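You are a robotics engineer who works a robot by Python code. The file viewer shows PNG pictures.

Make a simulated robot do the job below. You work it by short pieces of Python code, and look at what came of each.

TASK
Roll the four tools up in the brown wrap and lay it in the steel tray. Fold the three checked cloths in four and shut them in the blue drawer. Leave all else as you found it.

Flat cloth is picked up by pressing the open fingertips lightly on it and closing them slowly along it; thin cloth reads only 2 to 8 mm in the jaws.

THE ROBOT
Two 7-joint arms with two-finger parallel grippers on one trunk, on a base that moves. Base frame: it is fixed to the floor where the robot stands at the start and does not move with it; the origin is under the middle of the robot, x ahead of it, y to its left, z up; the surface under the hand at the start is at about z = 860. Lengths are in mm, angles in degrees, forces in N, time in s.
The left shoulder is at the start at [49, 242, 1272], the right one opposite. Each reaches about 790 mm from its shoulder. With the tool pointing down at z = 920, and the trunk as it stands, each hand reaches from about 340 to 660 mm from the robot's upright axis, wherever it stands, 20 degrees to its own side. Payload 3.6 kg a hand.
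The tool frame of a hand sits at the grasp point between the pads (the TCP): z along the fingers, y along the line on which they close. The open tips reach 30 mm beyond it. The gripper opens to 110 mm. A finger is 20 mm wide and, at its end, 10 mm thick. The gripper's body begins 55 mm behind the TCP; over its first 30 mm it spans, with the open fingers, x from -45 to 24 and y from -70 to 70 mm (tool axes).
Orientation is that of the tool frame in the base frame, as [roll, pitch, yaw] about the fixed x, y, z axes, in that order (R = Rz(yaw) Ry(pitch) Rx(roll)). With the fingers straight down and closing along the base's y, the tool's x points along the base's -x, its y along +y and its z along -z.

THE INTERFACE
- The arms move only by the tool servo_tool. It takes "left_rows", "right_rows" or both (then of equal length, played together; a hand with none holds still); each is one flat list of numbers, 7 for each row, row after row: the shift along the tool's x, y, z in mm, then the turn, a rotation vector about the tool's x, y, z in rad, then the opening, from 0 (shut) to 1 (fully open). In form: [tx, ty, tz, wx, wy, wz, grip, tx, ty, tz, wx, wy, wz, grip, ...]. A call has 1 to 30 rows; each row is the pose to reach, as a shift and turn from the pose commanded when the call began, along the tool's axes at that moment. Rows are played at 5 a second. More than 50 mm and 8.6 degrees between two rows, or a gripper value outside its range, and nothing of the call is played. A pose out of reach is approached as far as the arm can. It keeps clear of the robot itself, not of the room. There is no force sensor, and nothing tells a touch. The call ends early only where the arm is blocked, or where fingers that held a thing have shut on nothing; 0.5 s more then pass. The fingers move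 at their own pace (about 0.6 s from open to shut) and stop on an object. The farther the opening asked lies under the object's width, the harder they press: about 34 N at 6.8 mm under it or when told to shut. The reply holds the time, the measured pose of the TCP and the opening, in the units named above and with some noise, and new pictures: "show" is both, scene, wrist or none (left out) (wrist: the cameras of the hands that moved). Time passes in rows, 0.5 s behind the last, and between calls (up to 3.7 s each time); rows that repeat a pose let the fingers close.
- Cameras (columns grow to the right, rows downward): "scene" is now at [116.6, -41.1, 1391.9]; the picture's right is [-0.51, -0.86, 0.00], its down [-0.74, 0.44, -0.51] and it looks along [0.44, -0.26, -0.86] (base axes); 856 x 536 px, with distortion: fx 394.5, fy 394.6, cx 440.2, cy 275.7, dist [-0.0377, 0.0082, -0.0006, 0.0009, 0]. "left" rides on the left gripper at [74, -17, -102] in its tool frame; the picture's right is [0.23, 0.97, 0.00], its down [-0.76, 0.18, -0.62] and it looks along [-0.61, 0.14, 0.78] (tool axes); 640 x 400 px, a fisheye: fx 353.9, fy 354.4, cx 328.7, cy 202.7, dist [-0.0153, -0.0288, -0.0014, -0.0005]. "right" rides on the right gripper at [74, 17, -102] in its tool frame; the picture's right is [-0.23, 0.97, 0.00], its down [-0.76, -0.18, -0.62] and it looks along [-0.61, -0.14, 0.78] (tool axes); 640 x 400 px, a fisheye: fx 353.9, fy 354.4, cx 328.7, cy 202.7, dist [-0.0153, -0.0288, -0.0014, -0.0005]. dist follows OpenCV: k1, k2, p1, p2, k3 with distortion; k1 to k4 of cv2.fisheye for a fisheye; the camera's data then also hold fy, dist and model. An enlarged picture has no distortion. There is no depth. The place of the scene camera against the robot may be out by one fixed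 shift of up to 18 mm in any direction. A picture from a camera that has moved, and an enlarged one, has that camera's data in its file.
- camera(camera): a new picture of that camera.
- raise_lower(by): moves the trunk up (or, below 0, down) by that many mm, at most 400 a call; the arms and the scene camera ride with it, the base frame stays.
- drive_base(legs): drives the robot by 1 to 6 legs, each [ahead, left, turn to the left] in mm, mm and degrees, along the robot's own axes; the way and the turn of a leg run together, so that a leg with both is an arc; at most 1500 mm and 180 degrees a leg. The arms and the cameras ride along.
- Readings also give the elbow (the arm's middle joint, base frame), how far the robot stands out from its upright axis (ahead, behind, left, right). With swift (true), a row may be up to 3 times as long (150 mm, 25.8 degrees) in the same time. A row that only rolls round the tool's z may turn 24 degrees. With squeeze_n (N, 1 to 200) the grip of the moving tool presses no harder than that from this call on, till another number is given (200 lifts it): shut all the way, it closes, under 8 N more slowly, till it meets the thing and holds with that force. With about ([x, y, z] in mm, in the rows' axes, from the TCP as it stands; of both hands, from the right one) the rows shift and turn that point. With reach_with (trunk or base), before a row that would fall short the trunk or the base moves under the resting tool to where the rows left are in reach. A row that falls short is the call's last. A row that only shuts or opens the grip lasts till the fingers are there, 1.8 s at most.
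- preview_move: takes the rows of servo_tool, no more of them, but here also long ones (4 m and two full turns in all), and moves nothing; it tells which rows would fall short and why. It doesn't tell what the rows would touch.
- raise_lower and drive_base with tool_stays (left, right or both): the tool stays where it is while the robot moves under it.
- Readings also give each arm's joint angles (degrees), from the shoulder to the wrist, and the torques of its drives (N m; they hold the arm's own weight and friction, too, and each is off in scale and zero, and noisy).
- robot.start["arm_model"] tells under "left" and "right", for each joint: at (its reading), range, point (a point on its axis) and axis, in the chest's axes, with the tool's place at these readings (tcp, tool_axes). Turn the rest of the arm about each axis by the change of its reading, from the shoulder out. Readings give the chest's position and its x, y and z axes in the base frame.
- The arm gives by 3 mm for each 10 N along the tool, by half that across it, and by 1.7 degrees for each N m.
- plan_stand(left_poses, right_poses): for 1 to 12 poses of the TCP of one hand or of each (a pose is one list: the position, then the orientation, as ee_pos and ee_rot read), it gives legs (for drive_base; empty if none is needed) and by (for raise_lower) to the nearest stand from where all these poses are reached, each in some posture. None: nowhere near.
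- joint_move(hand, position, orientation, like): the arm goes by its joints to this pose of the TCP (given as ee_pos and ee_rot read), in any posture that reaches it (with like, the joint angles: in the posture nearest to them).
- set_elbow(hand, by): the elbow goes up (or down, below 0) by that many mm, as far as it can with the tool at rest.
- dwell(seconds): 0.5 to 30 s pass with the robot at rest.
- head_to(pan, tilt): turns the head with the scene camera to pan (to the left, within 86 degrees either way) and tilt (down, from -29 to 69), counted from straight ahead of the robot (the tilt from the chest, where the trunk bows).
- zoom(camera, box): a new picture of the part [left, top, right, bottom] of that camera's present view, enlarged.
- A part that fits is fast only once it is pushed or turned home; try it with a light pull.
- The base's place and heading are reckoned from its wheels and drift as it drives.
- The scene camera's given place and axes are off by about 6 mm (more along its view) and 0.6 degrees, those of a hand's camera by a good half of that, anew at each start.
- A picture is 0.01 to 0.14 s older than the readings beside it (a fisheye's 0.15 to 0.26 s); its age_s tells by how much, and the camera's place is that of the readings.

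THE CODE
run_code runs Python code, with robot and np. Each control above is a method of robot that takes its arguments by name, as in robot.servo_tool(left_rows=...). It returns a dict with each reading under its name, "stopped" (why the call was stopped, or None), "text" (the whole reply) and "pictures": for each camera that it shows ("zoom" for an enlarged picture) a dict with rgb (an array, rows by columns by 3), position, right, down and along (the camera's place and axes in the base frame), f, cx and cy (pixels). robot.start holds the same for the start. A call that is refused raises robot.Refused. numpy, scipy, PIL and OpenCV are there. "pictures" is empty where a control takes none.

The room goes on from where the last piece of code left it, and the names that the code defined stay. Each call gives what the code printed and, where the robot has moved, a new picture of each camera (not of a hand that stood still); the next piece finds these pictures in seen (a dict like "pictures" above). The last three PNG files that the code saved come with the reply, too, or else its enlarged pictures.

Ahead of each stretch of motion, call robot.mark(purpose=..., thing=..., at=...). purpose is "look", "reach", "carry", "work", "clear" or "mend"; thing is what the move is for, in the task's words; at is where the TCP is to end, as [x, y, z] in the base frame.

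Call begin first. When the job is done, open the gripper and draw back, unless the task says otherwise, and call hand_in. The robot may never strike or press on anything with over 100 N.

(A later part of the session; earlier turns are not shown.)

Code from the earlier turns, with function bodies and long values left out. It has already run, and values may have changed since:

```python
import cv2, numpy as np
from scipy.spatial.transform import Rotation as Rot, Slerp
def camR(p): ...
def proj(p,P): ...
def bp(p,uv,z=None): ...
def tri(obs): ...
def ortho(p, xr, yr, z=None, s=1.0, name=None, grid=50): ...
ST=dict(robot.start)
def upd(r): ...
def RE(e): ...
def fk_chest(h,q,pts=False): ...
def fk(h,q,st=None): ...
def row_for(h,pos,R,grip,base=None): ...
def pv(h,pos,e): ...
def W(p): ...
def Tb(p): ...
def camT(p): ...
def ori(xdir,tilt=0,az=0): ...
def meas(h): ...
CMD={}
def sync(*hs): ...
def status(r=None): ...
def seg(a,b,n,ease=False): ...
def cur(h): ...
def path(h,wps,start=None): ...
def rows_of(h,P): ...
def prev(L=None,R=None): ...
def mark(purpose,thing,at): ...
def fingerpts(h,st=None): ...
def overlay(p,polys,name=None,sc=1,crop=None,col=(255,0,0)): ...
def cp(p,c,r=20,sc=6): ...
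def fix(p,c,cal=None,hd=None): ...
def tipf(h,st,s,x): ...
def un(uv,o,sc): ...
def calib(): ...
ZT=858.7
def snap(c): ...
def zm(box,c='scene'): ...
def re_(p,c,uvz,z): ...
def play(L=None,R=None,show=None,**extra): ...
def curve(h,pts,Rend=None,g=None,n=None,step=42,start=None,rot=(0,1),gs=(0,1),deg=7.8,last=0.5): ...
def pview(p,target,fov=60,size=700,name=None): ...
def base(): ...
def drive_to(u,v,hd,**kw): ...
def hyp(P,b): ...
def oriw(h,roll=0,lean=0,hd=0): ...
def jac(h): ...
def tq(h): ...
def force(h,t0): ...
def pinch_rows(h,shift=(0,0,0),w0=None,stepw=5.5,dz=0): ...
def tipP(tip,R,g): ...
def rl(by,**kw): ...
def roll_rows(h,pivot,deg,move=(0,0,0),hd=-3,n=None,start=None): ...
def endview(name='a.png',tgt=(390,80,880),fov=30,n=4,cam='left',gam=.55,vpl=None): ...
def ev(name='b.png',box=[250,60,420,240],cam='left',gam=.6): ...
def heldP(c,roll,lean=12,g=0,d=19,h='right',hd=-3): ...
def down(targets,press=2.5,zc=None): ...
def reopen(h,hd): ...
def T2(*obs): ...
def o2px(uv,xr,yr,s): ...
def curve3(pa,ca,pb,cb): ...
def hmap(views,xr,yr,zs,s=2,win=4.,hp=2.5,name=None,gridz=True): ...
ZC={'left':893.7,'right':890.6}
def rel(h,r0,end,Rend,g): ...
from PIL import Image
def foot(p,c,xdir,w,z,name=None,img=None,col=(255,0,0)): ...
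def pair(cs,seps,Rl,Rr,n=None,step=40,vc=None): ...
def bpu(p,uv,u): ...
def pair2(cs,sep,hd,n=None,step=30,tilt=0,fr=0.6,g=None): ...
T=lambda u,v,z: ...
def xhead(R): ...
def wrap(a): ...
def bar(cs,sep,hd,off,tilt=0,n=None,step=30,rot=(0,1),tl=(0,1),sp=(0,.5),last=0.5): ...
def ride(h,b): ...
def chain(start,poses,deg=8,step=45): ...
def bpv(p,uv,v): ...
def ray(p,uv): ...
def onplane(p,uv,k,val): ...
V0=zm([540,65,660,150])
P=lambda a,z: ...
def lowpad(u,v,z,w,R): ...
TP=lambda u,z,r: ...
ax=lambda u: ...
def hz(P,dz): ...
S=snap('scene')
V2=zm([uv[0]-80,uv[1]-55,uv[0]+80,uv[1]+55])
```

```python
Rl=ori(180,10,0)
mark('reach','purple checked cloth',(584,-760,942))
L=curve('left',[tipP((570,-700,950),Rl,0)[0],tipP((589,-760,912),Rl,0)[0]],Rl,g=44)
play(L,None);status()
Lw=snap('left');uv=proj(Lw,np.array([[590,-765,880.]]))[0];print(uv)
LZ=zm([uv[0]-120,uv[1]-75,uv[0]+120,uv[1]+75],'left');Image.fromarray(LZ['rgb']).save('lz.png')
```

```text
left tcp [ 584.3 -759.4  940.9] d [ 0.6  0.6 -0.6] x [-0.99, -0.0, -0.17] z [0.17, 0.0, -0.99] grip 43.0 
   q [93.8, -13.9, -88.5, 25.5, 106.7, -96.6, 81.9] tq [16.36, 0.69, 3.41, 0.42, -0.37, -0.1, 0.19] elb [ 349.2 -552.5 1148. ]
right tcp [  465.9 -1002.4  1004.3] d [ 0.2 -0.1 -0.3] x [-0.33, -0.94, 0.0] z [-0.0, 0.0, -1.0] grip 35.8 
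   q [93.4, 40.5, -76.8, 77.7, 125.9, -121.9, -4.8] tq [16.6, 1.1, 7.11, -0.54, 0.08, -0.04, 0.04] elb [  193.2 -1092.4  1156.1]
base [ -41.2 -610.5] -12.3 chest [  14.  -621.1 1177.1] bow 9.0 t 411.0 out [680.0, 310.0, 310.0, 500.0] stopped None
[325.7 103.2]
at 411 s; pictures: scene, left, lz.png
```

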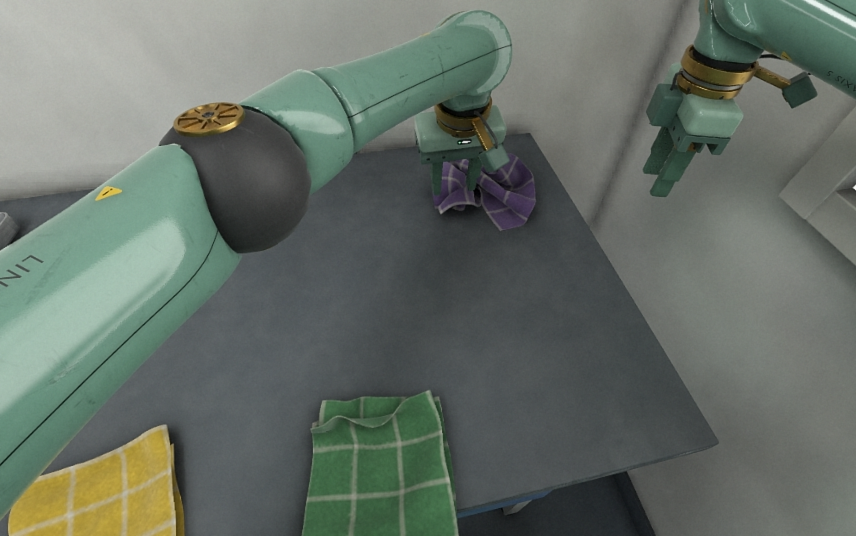

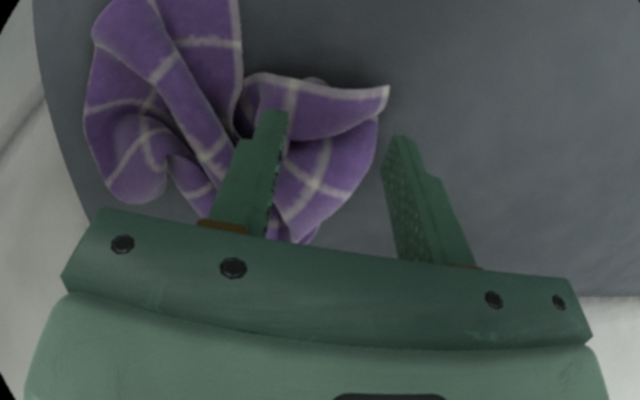

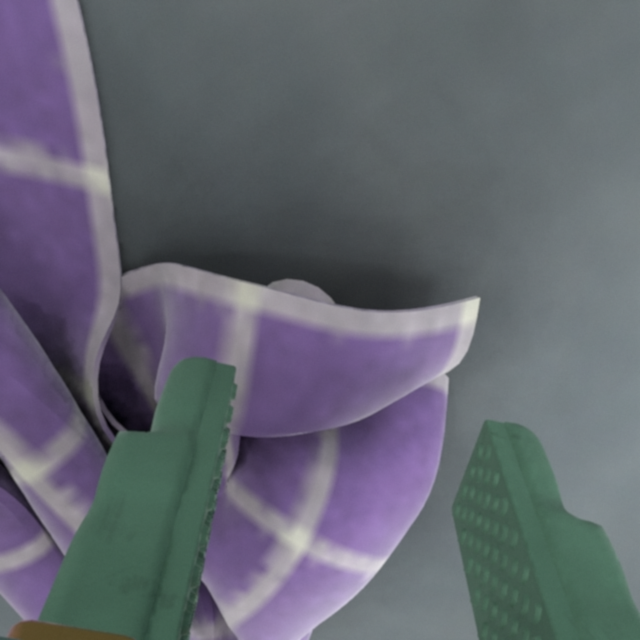

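```python
print('W',bp(LZ,(480,297),872),'hem',bp(LZ,(247,284),889),'W2',bp(LZ,(465,357),873),'B',bp(LZ,(448,377),860.5),'top',bp(LZ,(240,436),895))
print(T2((LZ,(480,297)),(V2,(237,367))),T2((LZ,(247,284)),(V2,(368,320))))
print('A hem',bp(LZ,(110,182),861))
im=foot(LZ,(592,-762),180,40,872)
im=foot(LZ,(592,-762),180,40,889,img=im,col=(0,255,0),name='f.png')
print(ZC)
```

```text
W [ 576.  -735.4  872. ] hem [ 575.3 -782.2  889. ] W2 [ 589.6 -733.8  873. ] B [ 603.3 -732.3  860.5] top [ 605.6 -778.6  895. ]
([572.5, -737.4, 878.8], np.float64(0.2)) ([576.4, -782.4, 886.8], np.float64(0.1))
A hem [ 575.9 -813.2  861. ]
{'left': 893.7, 'right': 890.6}
at 411 s; pictures: f.png
```

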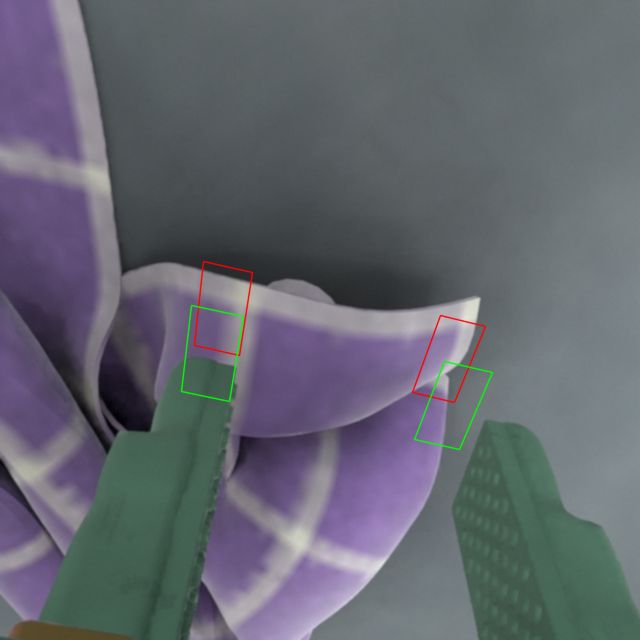

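```python
mark('reach','purple checked cloth',(586.5,-761.5,892))
L=path('left',[([586.3,-761.8,915],None,38,20),([586.3,-761.8,899],None,38,12),([586.3,-761.8,892.5],None,38,-2)])
play(L,None);print(meas('left')[0],meas('left')[0]-CMD['left'][0],ST['left_grip_width']);status()
LZ=zm([205,60,445,210],'left');Image.fromarray(LZ['rgb']).save('lz.png')
uv=proj(S,np.array([[590,-780,ZT+15]]))[0]
V3=zm([uv[0]-70,uv[1]-45,uv[0]+70,uv[1]+45]);Image.fromarray(V3['rgb']).save('v3.png')
```

```text
NOTE ['left hand out of reach, approached as far as the arm can: row 6 (row 6: joint 2 at its end (1 is at the shoulder); short by 4.0 mm and 0.0 degrees)']
[ 584.7 -760.5  896.5] [-1.6  1.3  4. ] 37.8
left tcp [ 584.7 -760.5  896.5] d [-1.6  1.3  4. ] x [-0.98, -0.0, -0.18] z [0.18, 0.0, -0.98] grip 37.8 
   q [88.6, -20.2, -83.3, 12.1, 96.9, -89.8, 72.7] tq [16.29, -0.16, 1.77, 0.55, -0.33, -0.15, 0.15] elb [ 327.7 -580.  1127. ]
right tcp [  465.5 -1002.8  1004.4] d [-0.2 -0.5 -0.2] x [-0.33, -0.94, -0.0] z [-0.0, 0.0, -1.0] grip 35.8 
   q [93.3, 40.5, -76.8, 77.6, 125.8, -121.9, -4.9] tq [16.72, 0.67, 7.02, -0.36, 0.03, -0.08, 0.02] elb [  192.1 -1092.4  1155.9]
base [ -41.2 -610.5] -12.3 chest [  13.8 -621.3 1177.3] bow 9.0 t 412.9 out [680.0, 310.0, 310.0, 500.0] stopped None
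at 413 s; pictures: scene, left, lz.png, v3.png
```

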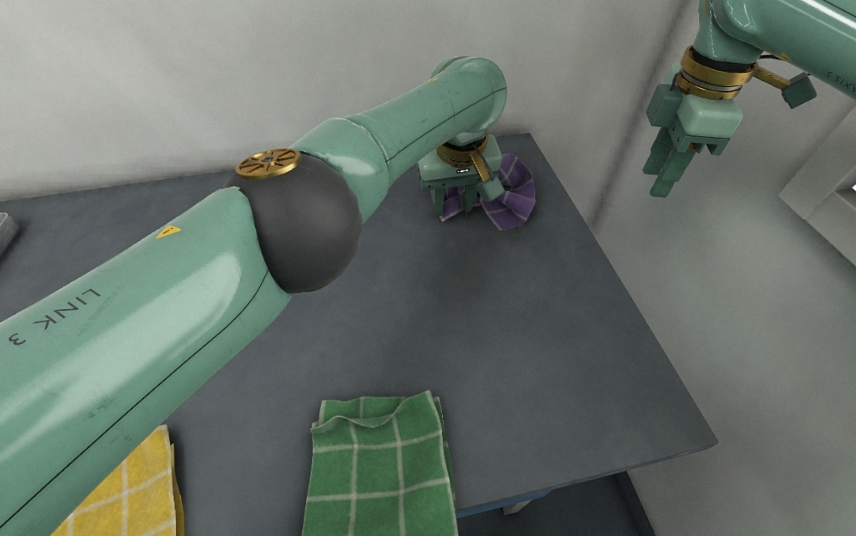

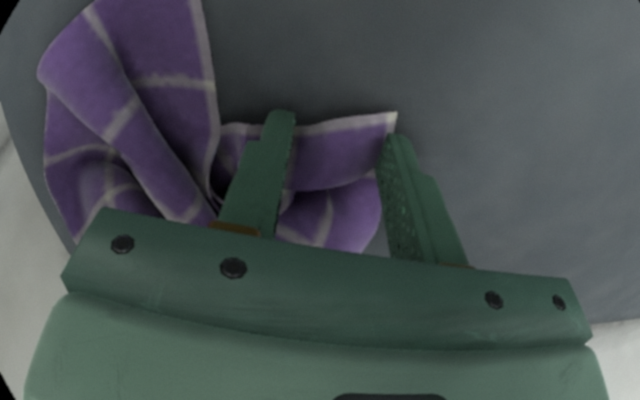

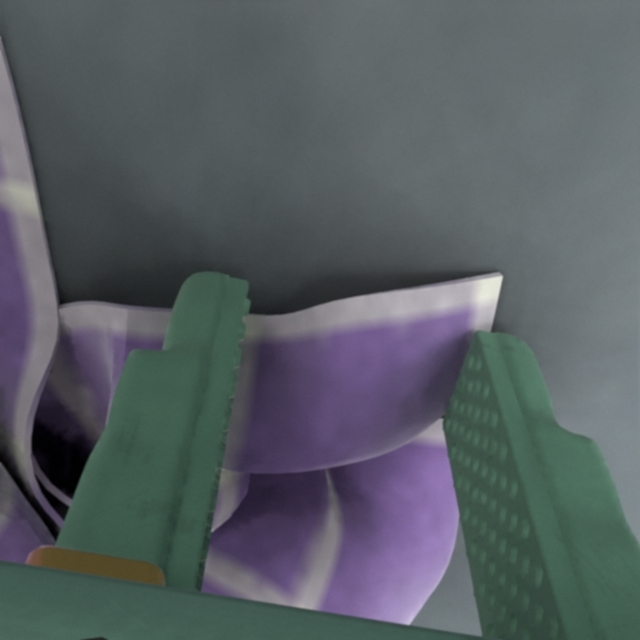

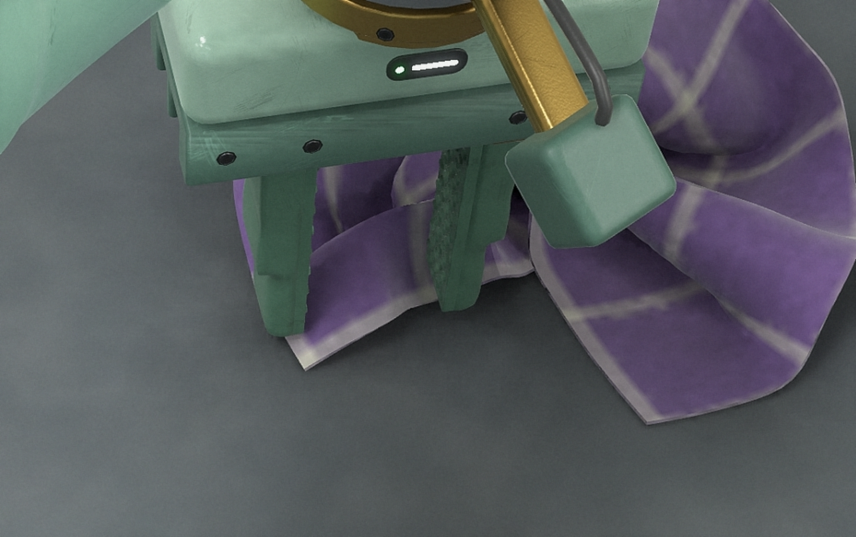

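```python
sync()
Rl=ori(180,14,0)
tip=np.array([591.5,-763.5,867.5])
p1=tip-Rl.apply([0,0,30]);p2=p1.copy();p2[2]=892.6
L=[(p1+[0,0,.6],Rl,32/110),(p2,Rl,32/110),(p2,Rl,32/110)]
print(p1,p2)
if prev(L,None):
    play(L,None);print(meas('left')[0],meas('left')[0]-CMD['left'][0],ST['left_grip_width']);status()
    LZ=zm([205,60,445,210],'left');Image.fromarray(LZ['rgb']).save('lz.png')
    V3=zm([uv[0]-70,uv[1]-45,uv[0]+70,uv[1]+45]);Image.fromarray(V3['rgb']).save('v3.png')
```

```text
[ 584.2 -763.5  896.6] [ 584.2 -763.5  892.6]
preview(3 rows): every row is in reach
[ 584.2 -763.2  893.2] [-0.1  0.3  0.6] 29.8
left tcp [ 584.2 -763.2  893.2] d [-0.1  0.3  0.6] x [-0.97, -0.0, -0.24] z [0.24, 0.0, -0.97] grip 29.8 
   q [87.4, -14.2, -85.7, 26.5, 93.5, -89.7, 81.9] tq [15.95, -0.22, 3.21, 0.44, -0.4, -0.09, 0.25] elb [ 344.3 -552.2 1118. ]
right tcp [  465.4 -1002.5  1004.4] d [-0.1  0.2  0. ] x [-0.33, -0.94, -0.0] z [-0.0, 0.0, -1.0] grip 35.8 
   q [93.3, 40.4, -76.8, 77.6, 125.7, -121.8, -5.0] tq [16.93, 1.44, 7.12, 0.01, 0.03, -0.01, 0.02] elb [  192.1 -1092.4  1155.9]
base [ -41.2 -610.5] -12.3 chest [  13.5 -621.2 1177.6] bow 9.0 t 414.2 out [680.0, 310.0, 310.0, 500.0] stopped None
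at 414 s; pictures: scene, left, lz.png, v3.png
```

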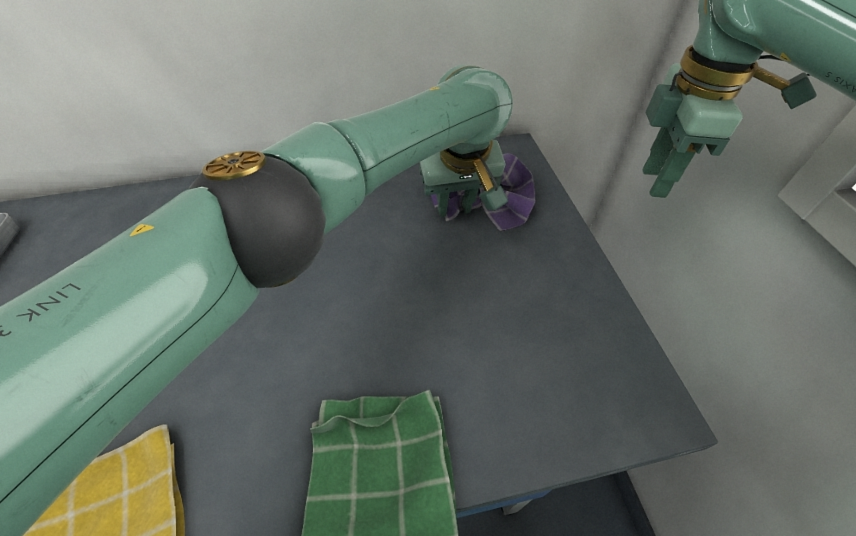

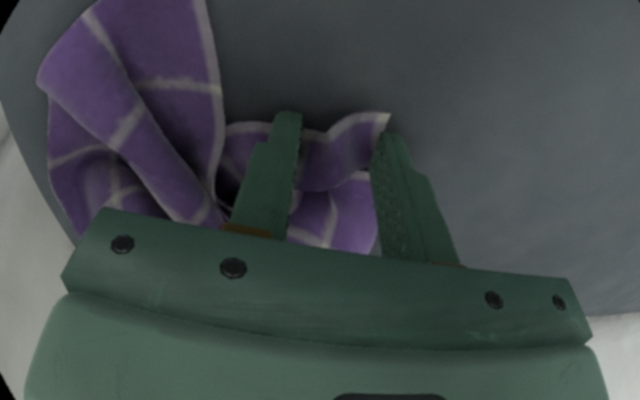

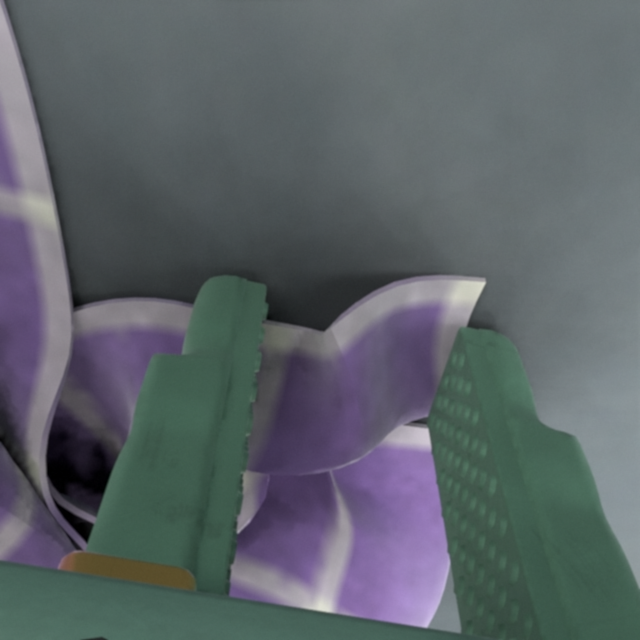

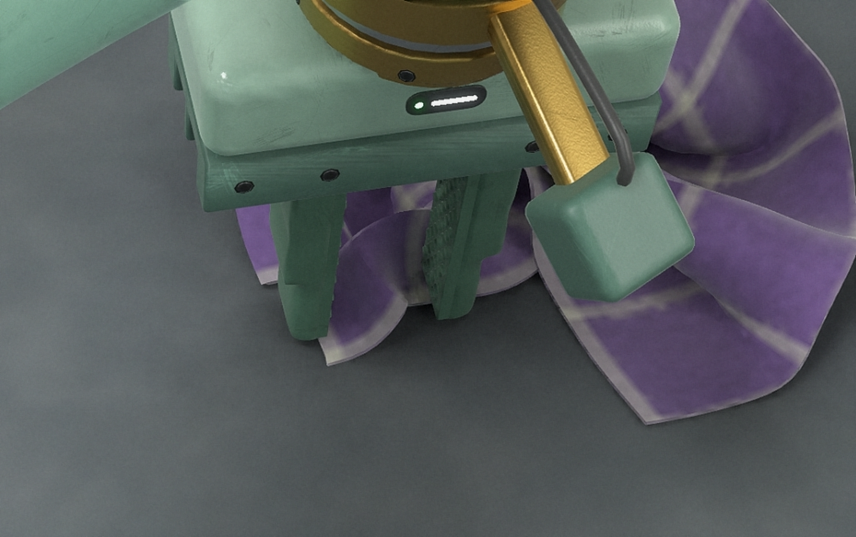

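```python
mark('work','purple checked cloth',(584,-763,892))
L=pinch_rows('left',dz=-0.8)[:-1]
play(L,None);print(meas('left')[0],ST['left_grip_width'])
LZ=zm([205,60,445,210],'left');Image.fromarray(LZ['rgb']).save('lz.png')
V3=zm([uv[0]-70,uv[1]-45,uv[0]+70,uv[1]+45]);Image.fromarray(V3['rgb']).save('v3.png')
```

```text
[ 584.  -763.7  893.3] 3.5
at 421 s; pictures: scene, left, lz.png, v3.png
```

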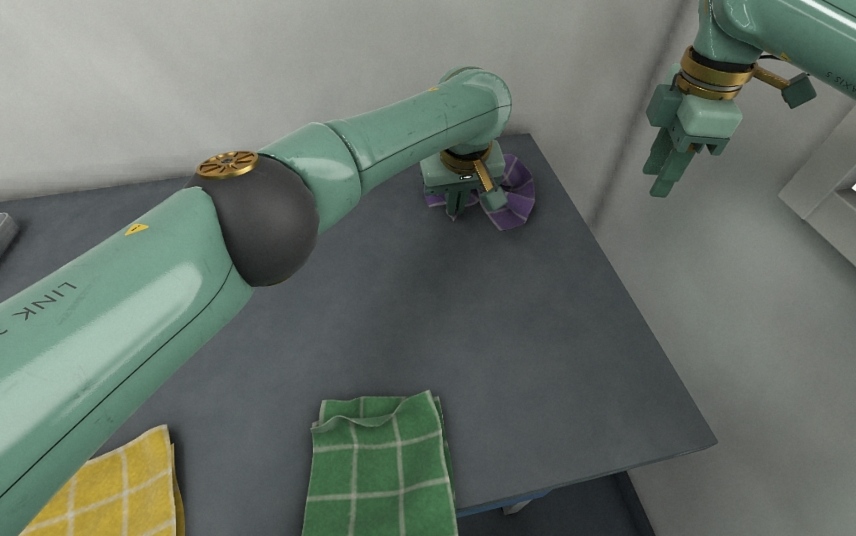

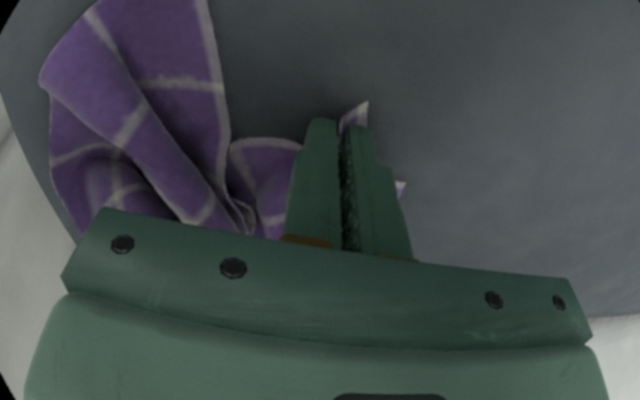

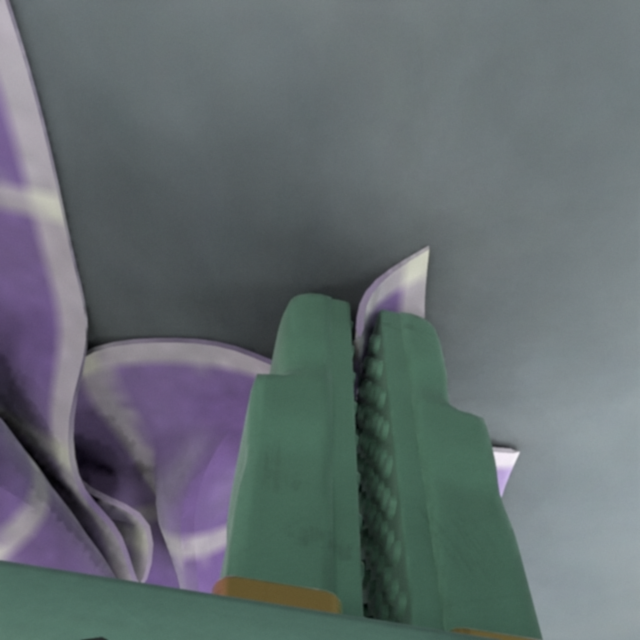

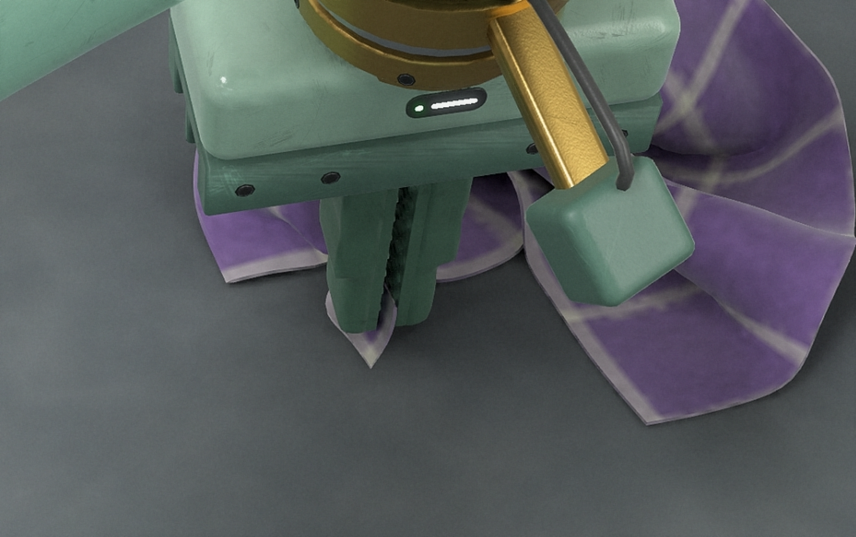

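```python
mark('reach','purple checked cloth',(535,-835,945))
L=curve('left',[(575,-755,908),(520,-665,925)],ori(180,8,0),step=22,n=9)
R=curve('right',[(500,-900,975),(535,-835,945)],ori(-77),g=44,n=len(L),step=30)
if prev(L,R):
    play(L,R);status()
    uv=proj(S,np.array([[560,-780,ZT+15]]))[0]
    V3=zm([uv[0]-100,uv[1]-60,uv[0]+100,uv[1]+65]);Image.fromarray(V3['rgb']).save('v3.png')
    RZ=zm([180,0,480,220],'right');Image.fromarray(RZ['rgb']).save('rz.png')
```

```text
preview(9 rows): every row is in reach
left tcp [ 520.7 -663.9  924.1] d [ 0.7  1.1 -0.9] x [-0.99, 0.0, -0.14] z [0.14, -0.0, -0.99] grip 3.0 
   q [88.7, 16.7, -86.1, 80.0, 105.7, -105.5, 108.7] tq [15.0, 1.49, 6.66, 0.69, -0.41, -0.09, 0.19] elb [ 392.2 -392.9 1122.1]
right tcp [ 535.1 -834.4  944.8] d [ 0.1  0.6 -0.2] x [0.22, -0.97, 0.0] z [-0.0, -0.0, -1.0] grip 44.8 
   q [87.3, 11.3, -74.1, 57.0, 111.9, -116.6, -32.8] tq [18.88, 0.26, 5.9, 0.57, 0.01, -0.07, 0.07] elb [ 273.5 -959.3 1119.8]
base [ -41.2 -610.5] -12.3 chest [  13.8 -621.1 1177.5] bow 9.0 t 424.5 out [670.0, 310.0, 370.0, 350.0] stopped None
at 425 s; pictures: scene, right, left, v3.png, rz.png
```

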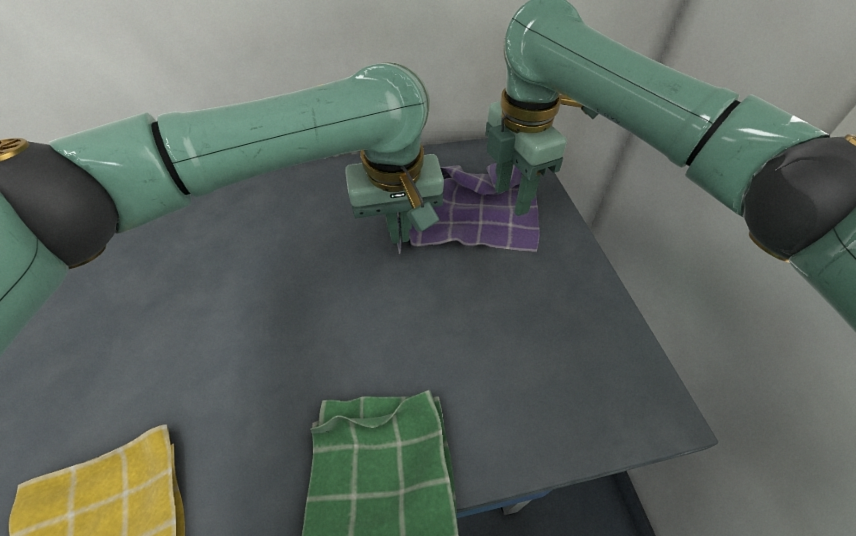

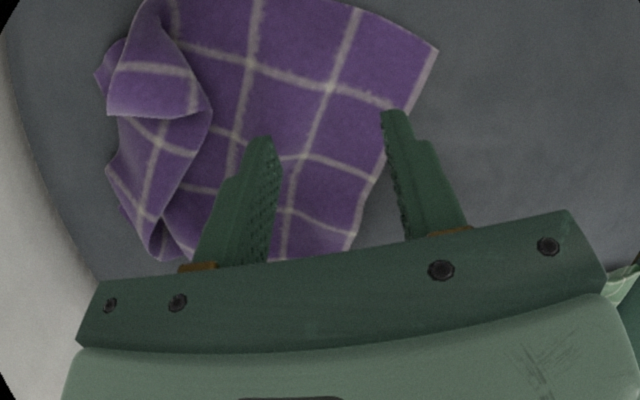

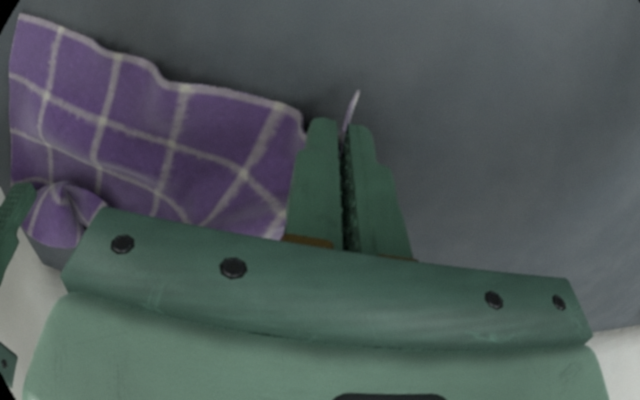

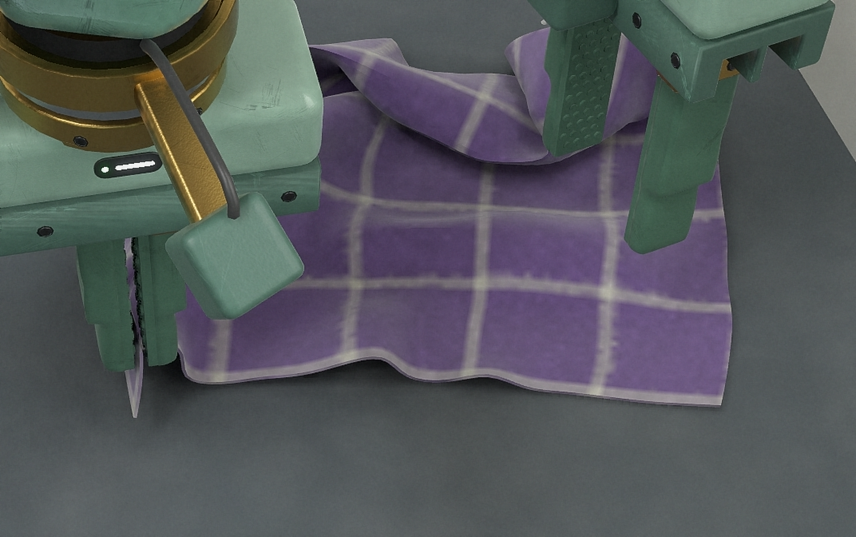

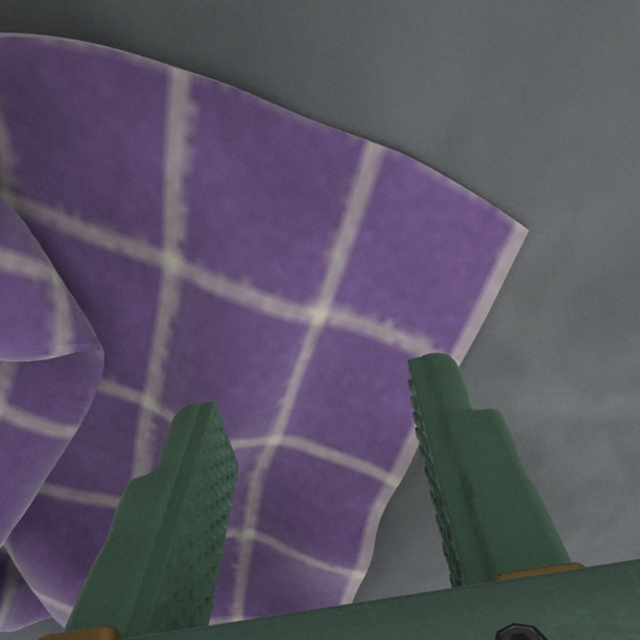

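```python
print('A',bp(V3,(722,405),860),bp(RZ,(528,231),860))
print('h1',bp(V3,(598,396),860),bp(RZ,(460,365),860))
print('h2',bp(V3,(470,376),862),bp(RZ,(395,485),862))
print('side1',bp(V3,(731,309),860),bp(RZ,(377,144),860))
print(T2((V3,(722,405)),(RZ,(528,231))),T2((V3,(731,309)),(RZ,(377,144))),T2((V3,(470,376)),(RZ,(395,485))))
```

```text
A [ 479.8 -868.2  860. ] [ 474.5 -864.2  860. ]
h1 [ 493.6 -826.1  860. ] [ 487.9 -823.5  860. ]
h2 [ 511.3 -783.   862. ] [ 505.5 -776.9  862. ]
side1 [ 524.3 -889.2  860. ] [ 519.  -885.4  860. ]
([476.0, -865.5, 864.9], np.float64(0.2)) ([519.4, -886.1, 865.6], np.float64(0.0)) ([506.4, -781.0, 867.8], np.float64(0.1))
at 425 s; pictures: none, as the robot has not moved
```

```python
A_=np.array([477,-865.]);hd_=np.radians(71);e1=np.array([np.cos(hd_),np.sin(hd_)]);e2=np.array([e1[1],-e1[0]])
cA=A_+e1*(6+23)+e2*11;print(cA)
foot(RZ,cA,-19,46,861,name='f.png')
R=curve('right',[(cA[0],cA[1],915),(cA[0],cA[1],897)],ori(-19),g=46,step=25,rot=(0,.8))
R+=path('right',[([cA[0],cA[1],887.7],None,46,-2)],start=R[-1])
if prev(None,R):
    mark('reach','purple checked cloth',(cA[0],cA[1],888))
    play(None,R);print(meas('right')[0],meas('right')[0]-CMD['right'][0],ST['right_grip_width'])
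    RZ=zm([200,50,460,215],'right');Image.fromarray(RZ['rgb']).save('rz.png')
    V3=zm([uv[0]-100,uv[1]-60,uv[0]+100,uv[1]+65]);Image.fromarray(V3['rgb']).save('v3.png')
```

```text
[ 496.8 -841.2]
preview(10 rows): every row is in reach
[ 496.9 -841.2  889.7] [ 0.1 -0.   2. ] 44.8
at 427 s; pictures: scene, right, f.png, rz.png, v3.png
```

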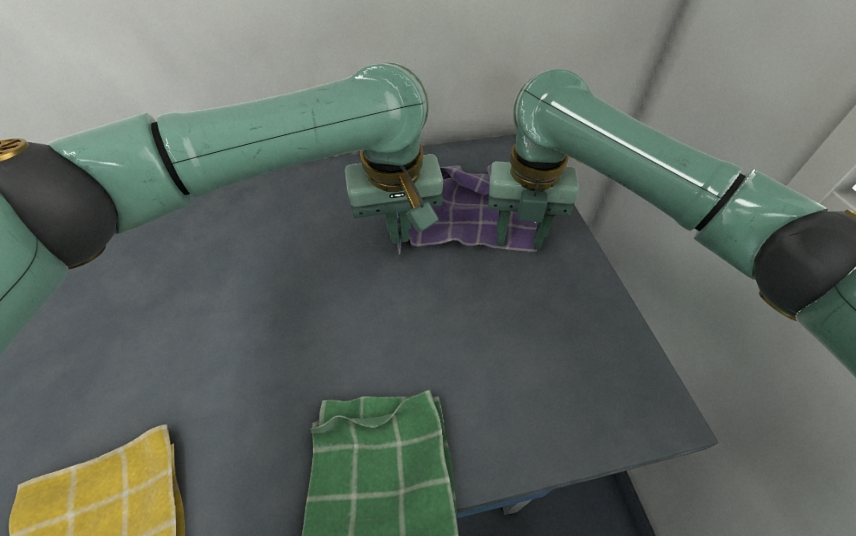

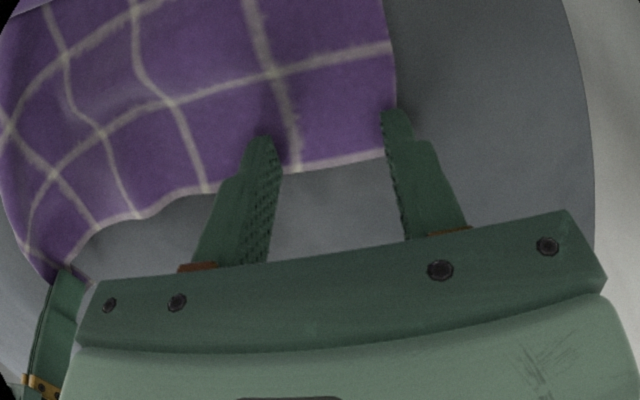

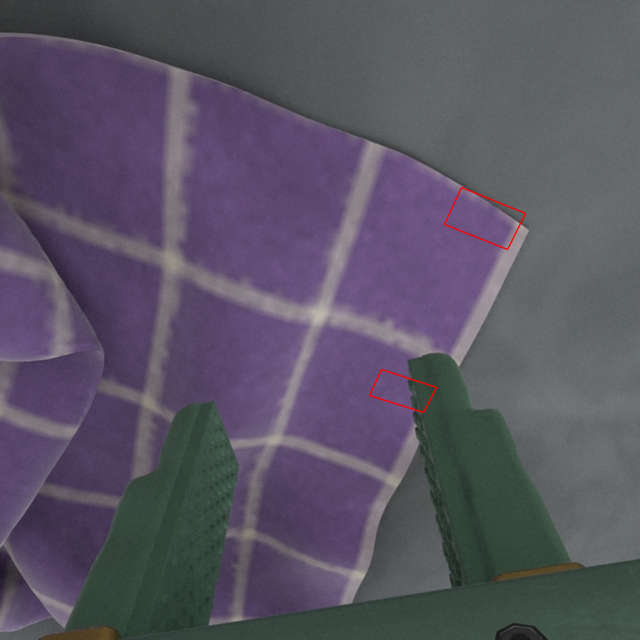

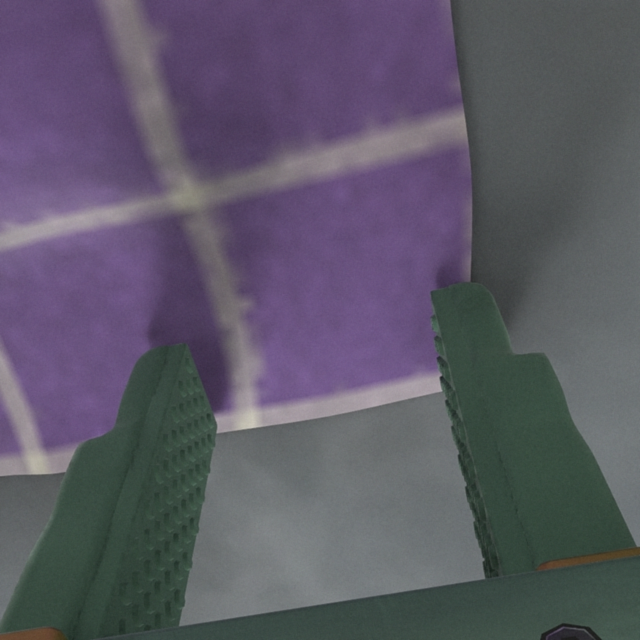

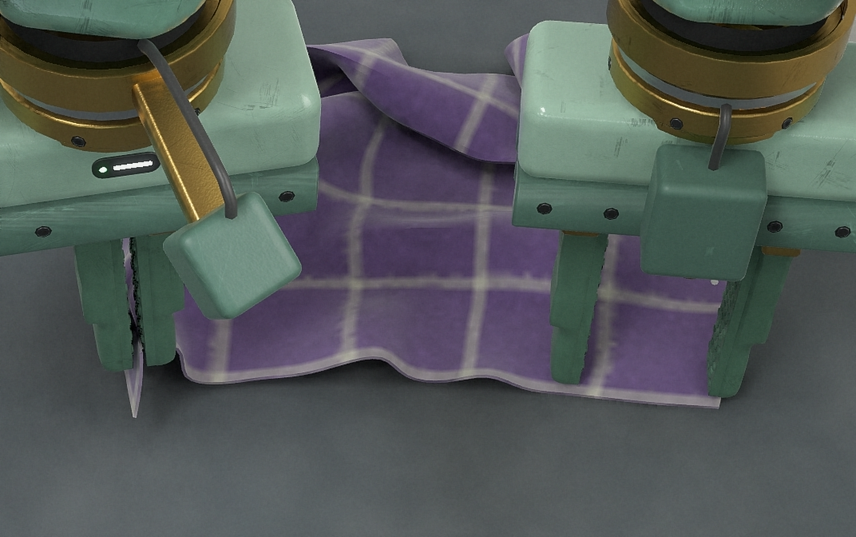

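```python
mark('work','purple checked cloth',(cA[0]+2,cA[1]+6,888))
R=pinch_rows('right',shift=(e1[0]*6,e1[1]*6,0))[:-1]
play(None,R);print(meas('right')[0],ST['right_grip_width'],ST['left_grip_width'])
RZ=zm([200,50,460,215],'right');Image.fromarray(RZ['rgb']).save('rz.png')
V3=zm([uv[0]-100,uv[1]-60,uv[0]+100,uv[1]+65]);Image.fromarray(V3['rgb']).save('v3.png')
```

```text
[ 499.1 -835.5  889.7] 3.0 3.0
at 430 s; pictures: scene, right, rz.png, v3.png
```

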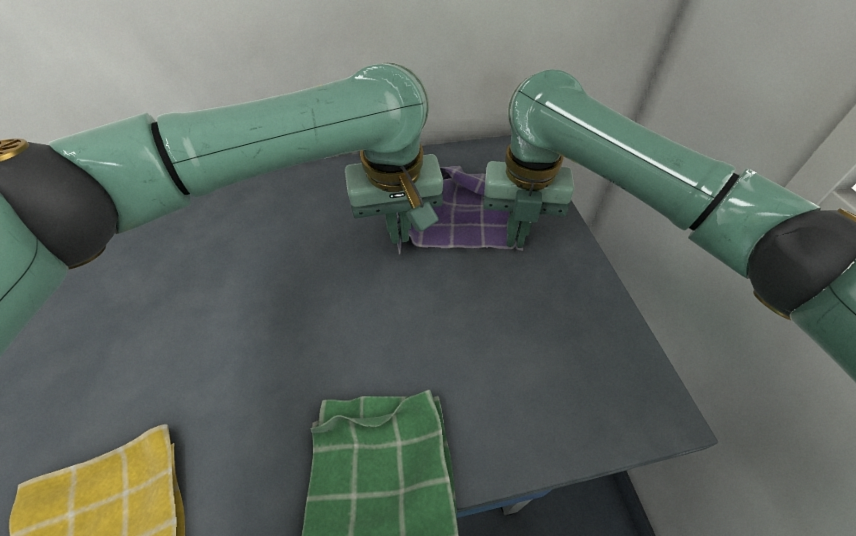

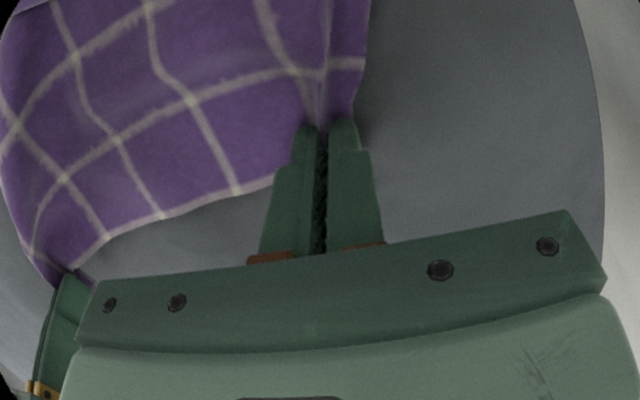

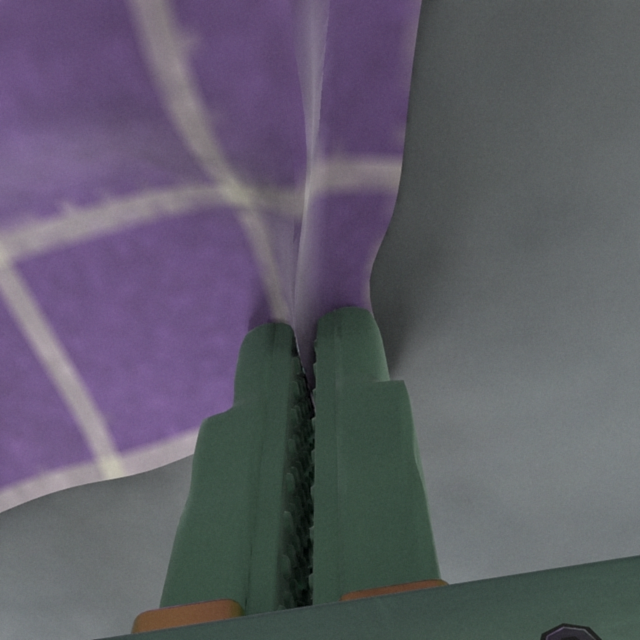

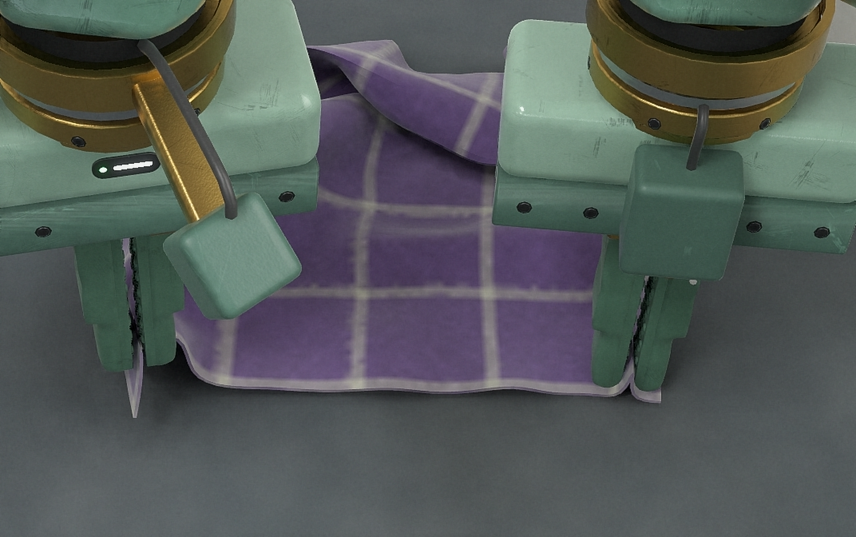

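```python
mark('carry','purple checked cloth',(470,-625,1205))
Lq,Rq=bar([(512,-745,990),(495,-730,1110),(465,-718,1205)],196,-10,(180,0),tilt=15,step=36)
if prev(Lq,Rq):
    play(Lq,Rq);status()
```

```text
preview(10 rows): every row is in reach
Traceback (most recent call last):
  File "code216", line 4, in <module>
    play(Lq,Rq);status()
    ~~~~^^^^^^^
  File "code16", line 11, in play
    r=upd(robot.servo_tool(**kw,**extra));LAST['r']=r
          ~~~~~~~~~~~~~~~~^^^^^^^^^^^^^^
Refused: row 1 steps farther than a row can; nothing moved
at 430 s; pictures: scene
```

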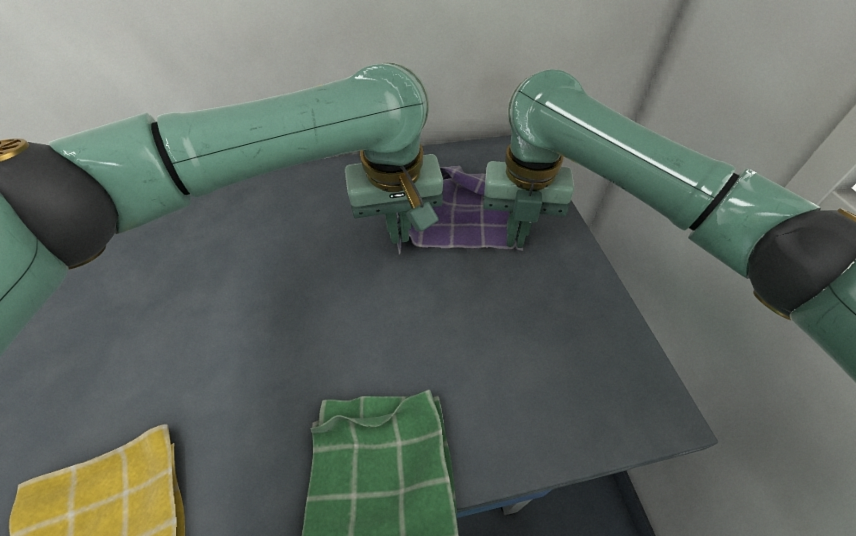

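```python
def soften(P,h,k=5):
    R0=cur(h)[1];out=[]
    for i,(p,R_,g) in enumerate(P):
        f=min(1,(i+1)/k);out.append((p,R0*Rot.from_rotvec((R0.inv()*R_).as_rotvec()*f),g))
    return out
def chk(P,h):
    Q=[cur(h)]+P
    print(h,'max step',round(max(np.linalg.norm(b_[0]-a_[0]) for a_,b_ in zip(Q[:-1],Q[1:])),1),round(max(np.degrees((a_[1].inv()*b_[1]).magnitude()) for a_,b_ in zip(Q[:-1],Q[1:])),1))
Lq,Rq=bar([(512,-745,990),(495,-730,1110),(465,-718,1205)],196,-10,(180,0),tilt=15,step=32)
Rq=soften(Rq,'right');chk(Lq,'left');chk(Rq,'right')
if prev(Lq,Rq):
    play(Lq,Rq);status()
```

```text
left max step 30.1 1.1
right max step 36.6 3.1
preview(11 rows): every row is in reach
left tcp [ 483.3 -620.6 1204.4] d [ 1.3  0.9 -0.6] x [-0.95, 0.18, -0.25] z [0.25, -0.0, -0.97] grip 3.2 
   q [123.7, 23.2, -84.7, 88.3, 143.9, -128.1, 113.5] tq [13.63, 1.34, 6.19, -2.73, -0.57, -0.38, 0.24] elb [ 367.4 -351.7 1302.9]
right tcp [ 447.4 -813.5 1205. ] d [-0.6  1.   0. ] x [0.95, -0.17, 0.26] z [0.26, -0.0, -0.97] grip 3.0 
   q [114.2, 23.7, -71.3, 88.7, 141.4, -134.5, -66.2] tq [15.38, 0.26, 6.68, -2.72, -0.23, -0.31, 0.06] elb [  237.6 -1019.3  1263. ]
base [ -41.2 -610.5] -12.3 chest [  13.4 -621.3 1178.5] bow 8.9 t 432.6 out [590.0, 310.0, 400.0, 420.0] stopped None
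at 433 s; pictures: scene, right, left
```

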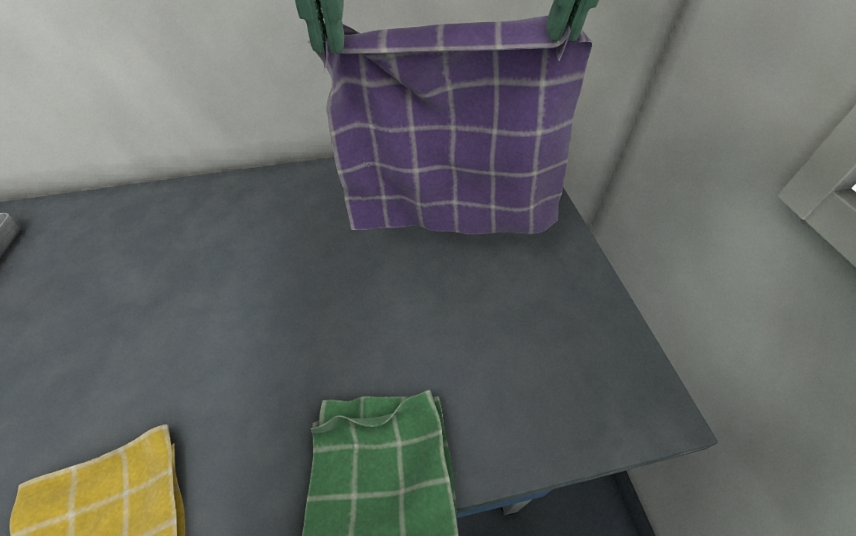

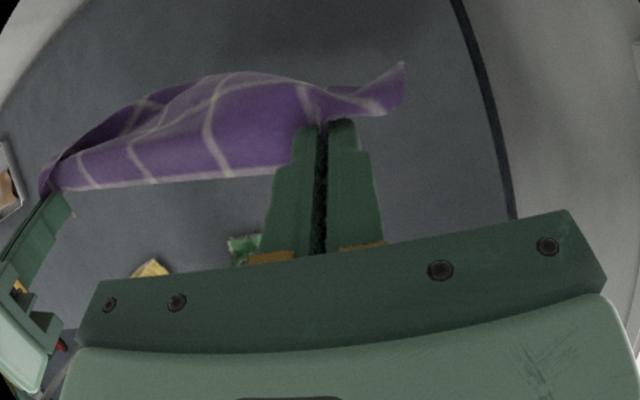

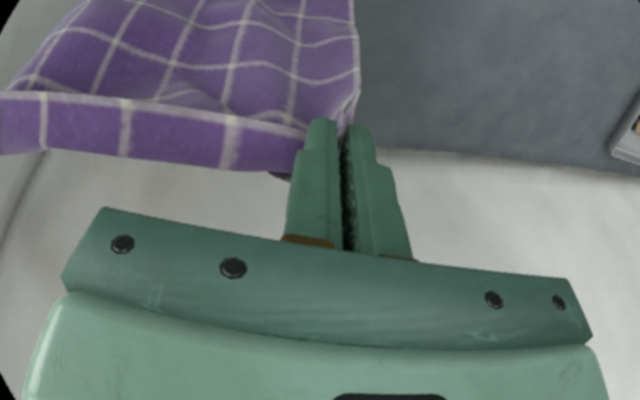

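```python
Z=zm([310,0,610,260]);Image.fromarray(Z['rgb']).save('z.png')
b1=(-180,10,0)
pl=ride('left',b1)[0];print(pl,ride('right',b1)[0])
mark('carry','purple checked cloth',pl)
drive_to(*b1);status()
S=snap('scene')
Z2=zm([290,0,610,280]);Image.fromarray(Z2['rgb']).save('z2.png')
```

```text
[ 333.5  110.8 1205. ] [ 341.4  -85.1 1205. ]
left tcp [ 337.   113.2 1204.6] d [0. 0. 0.] x [-0.97, -0.02, -0.25] z [0.25, 0.05, -0.97] grip 3.2 
   q [123.8, 23.2, -84.8, 88.3, 144.0, -128.1, 113.5] tq [13.22, 2.14, 6.2, -2.57, -0.62, -0.33, 0.2] elb [ 169.4  353.2 1302.9]
right tcp [ 341.3  -83.2 1204.8] d [0. 0. 0.] x [0.97, 0.02, 0.26] z [0.26, 0.05, -0.97] grip 3.0 
   q [114.1, 23.7, -71.3, 88.7, 141.3, -134.5, -66.3] tq [15.45, 1.39, 6.72, -2.1, -0.21, -0.28, 0.04] elb [ 176.7 -326.9 1263. ]
base [-175.8   16.7] -0.7 chest [-122.6   18.2 1178.6] bow 8.9 t 440.2 out [590.0, 330.0, 400.0, 420.0] stopped None
at 442 s; pictures: scene, right, left, z.png, z2.png
```

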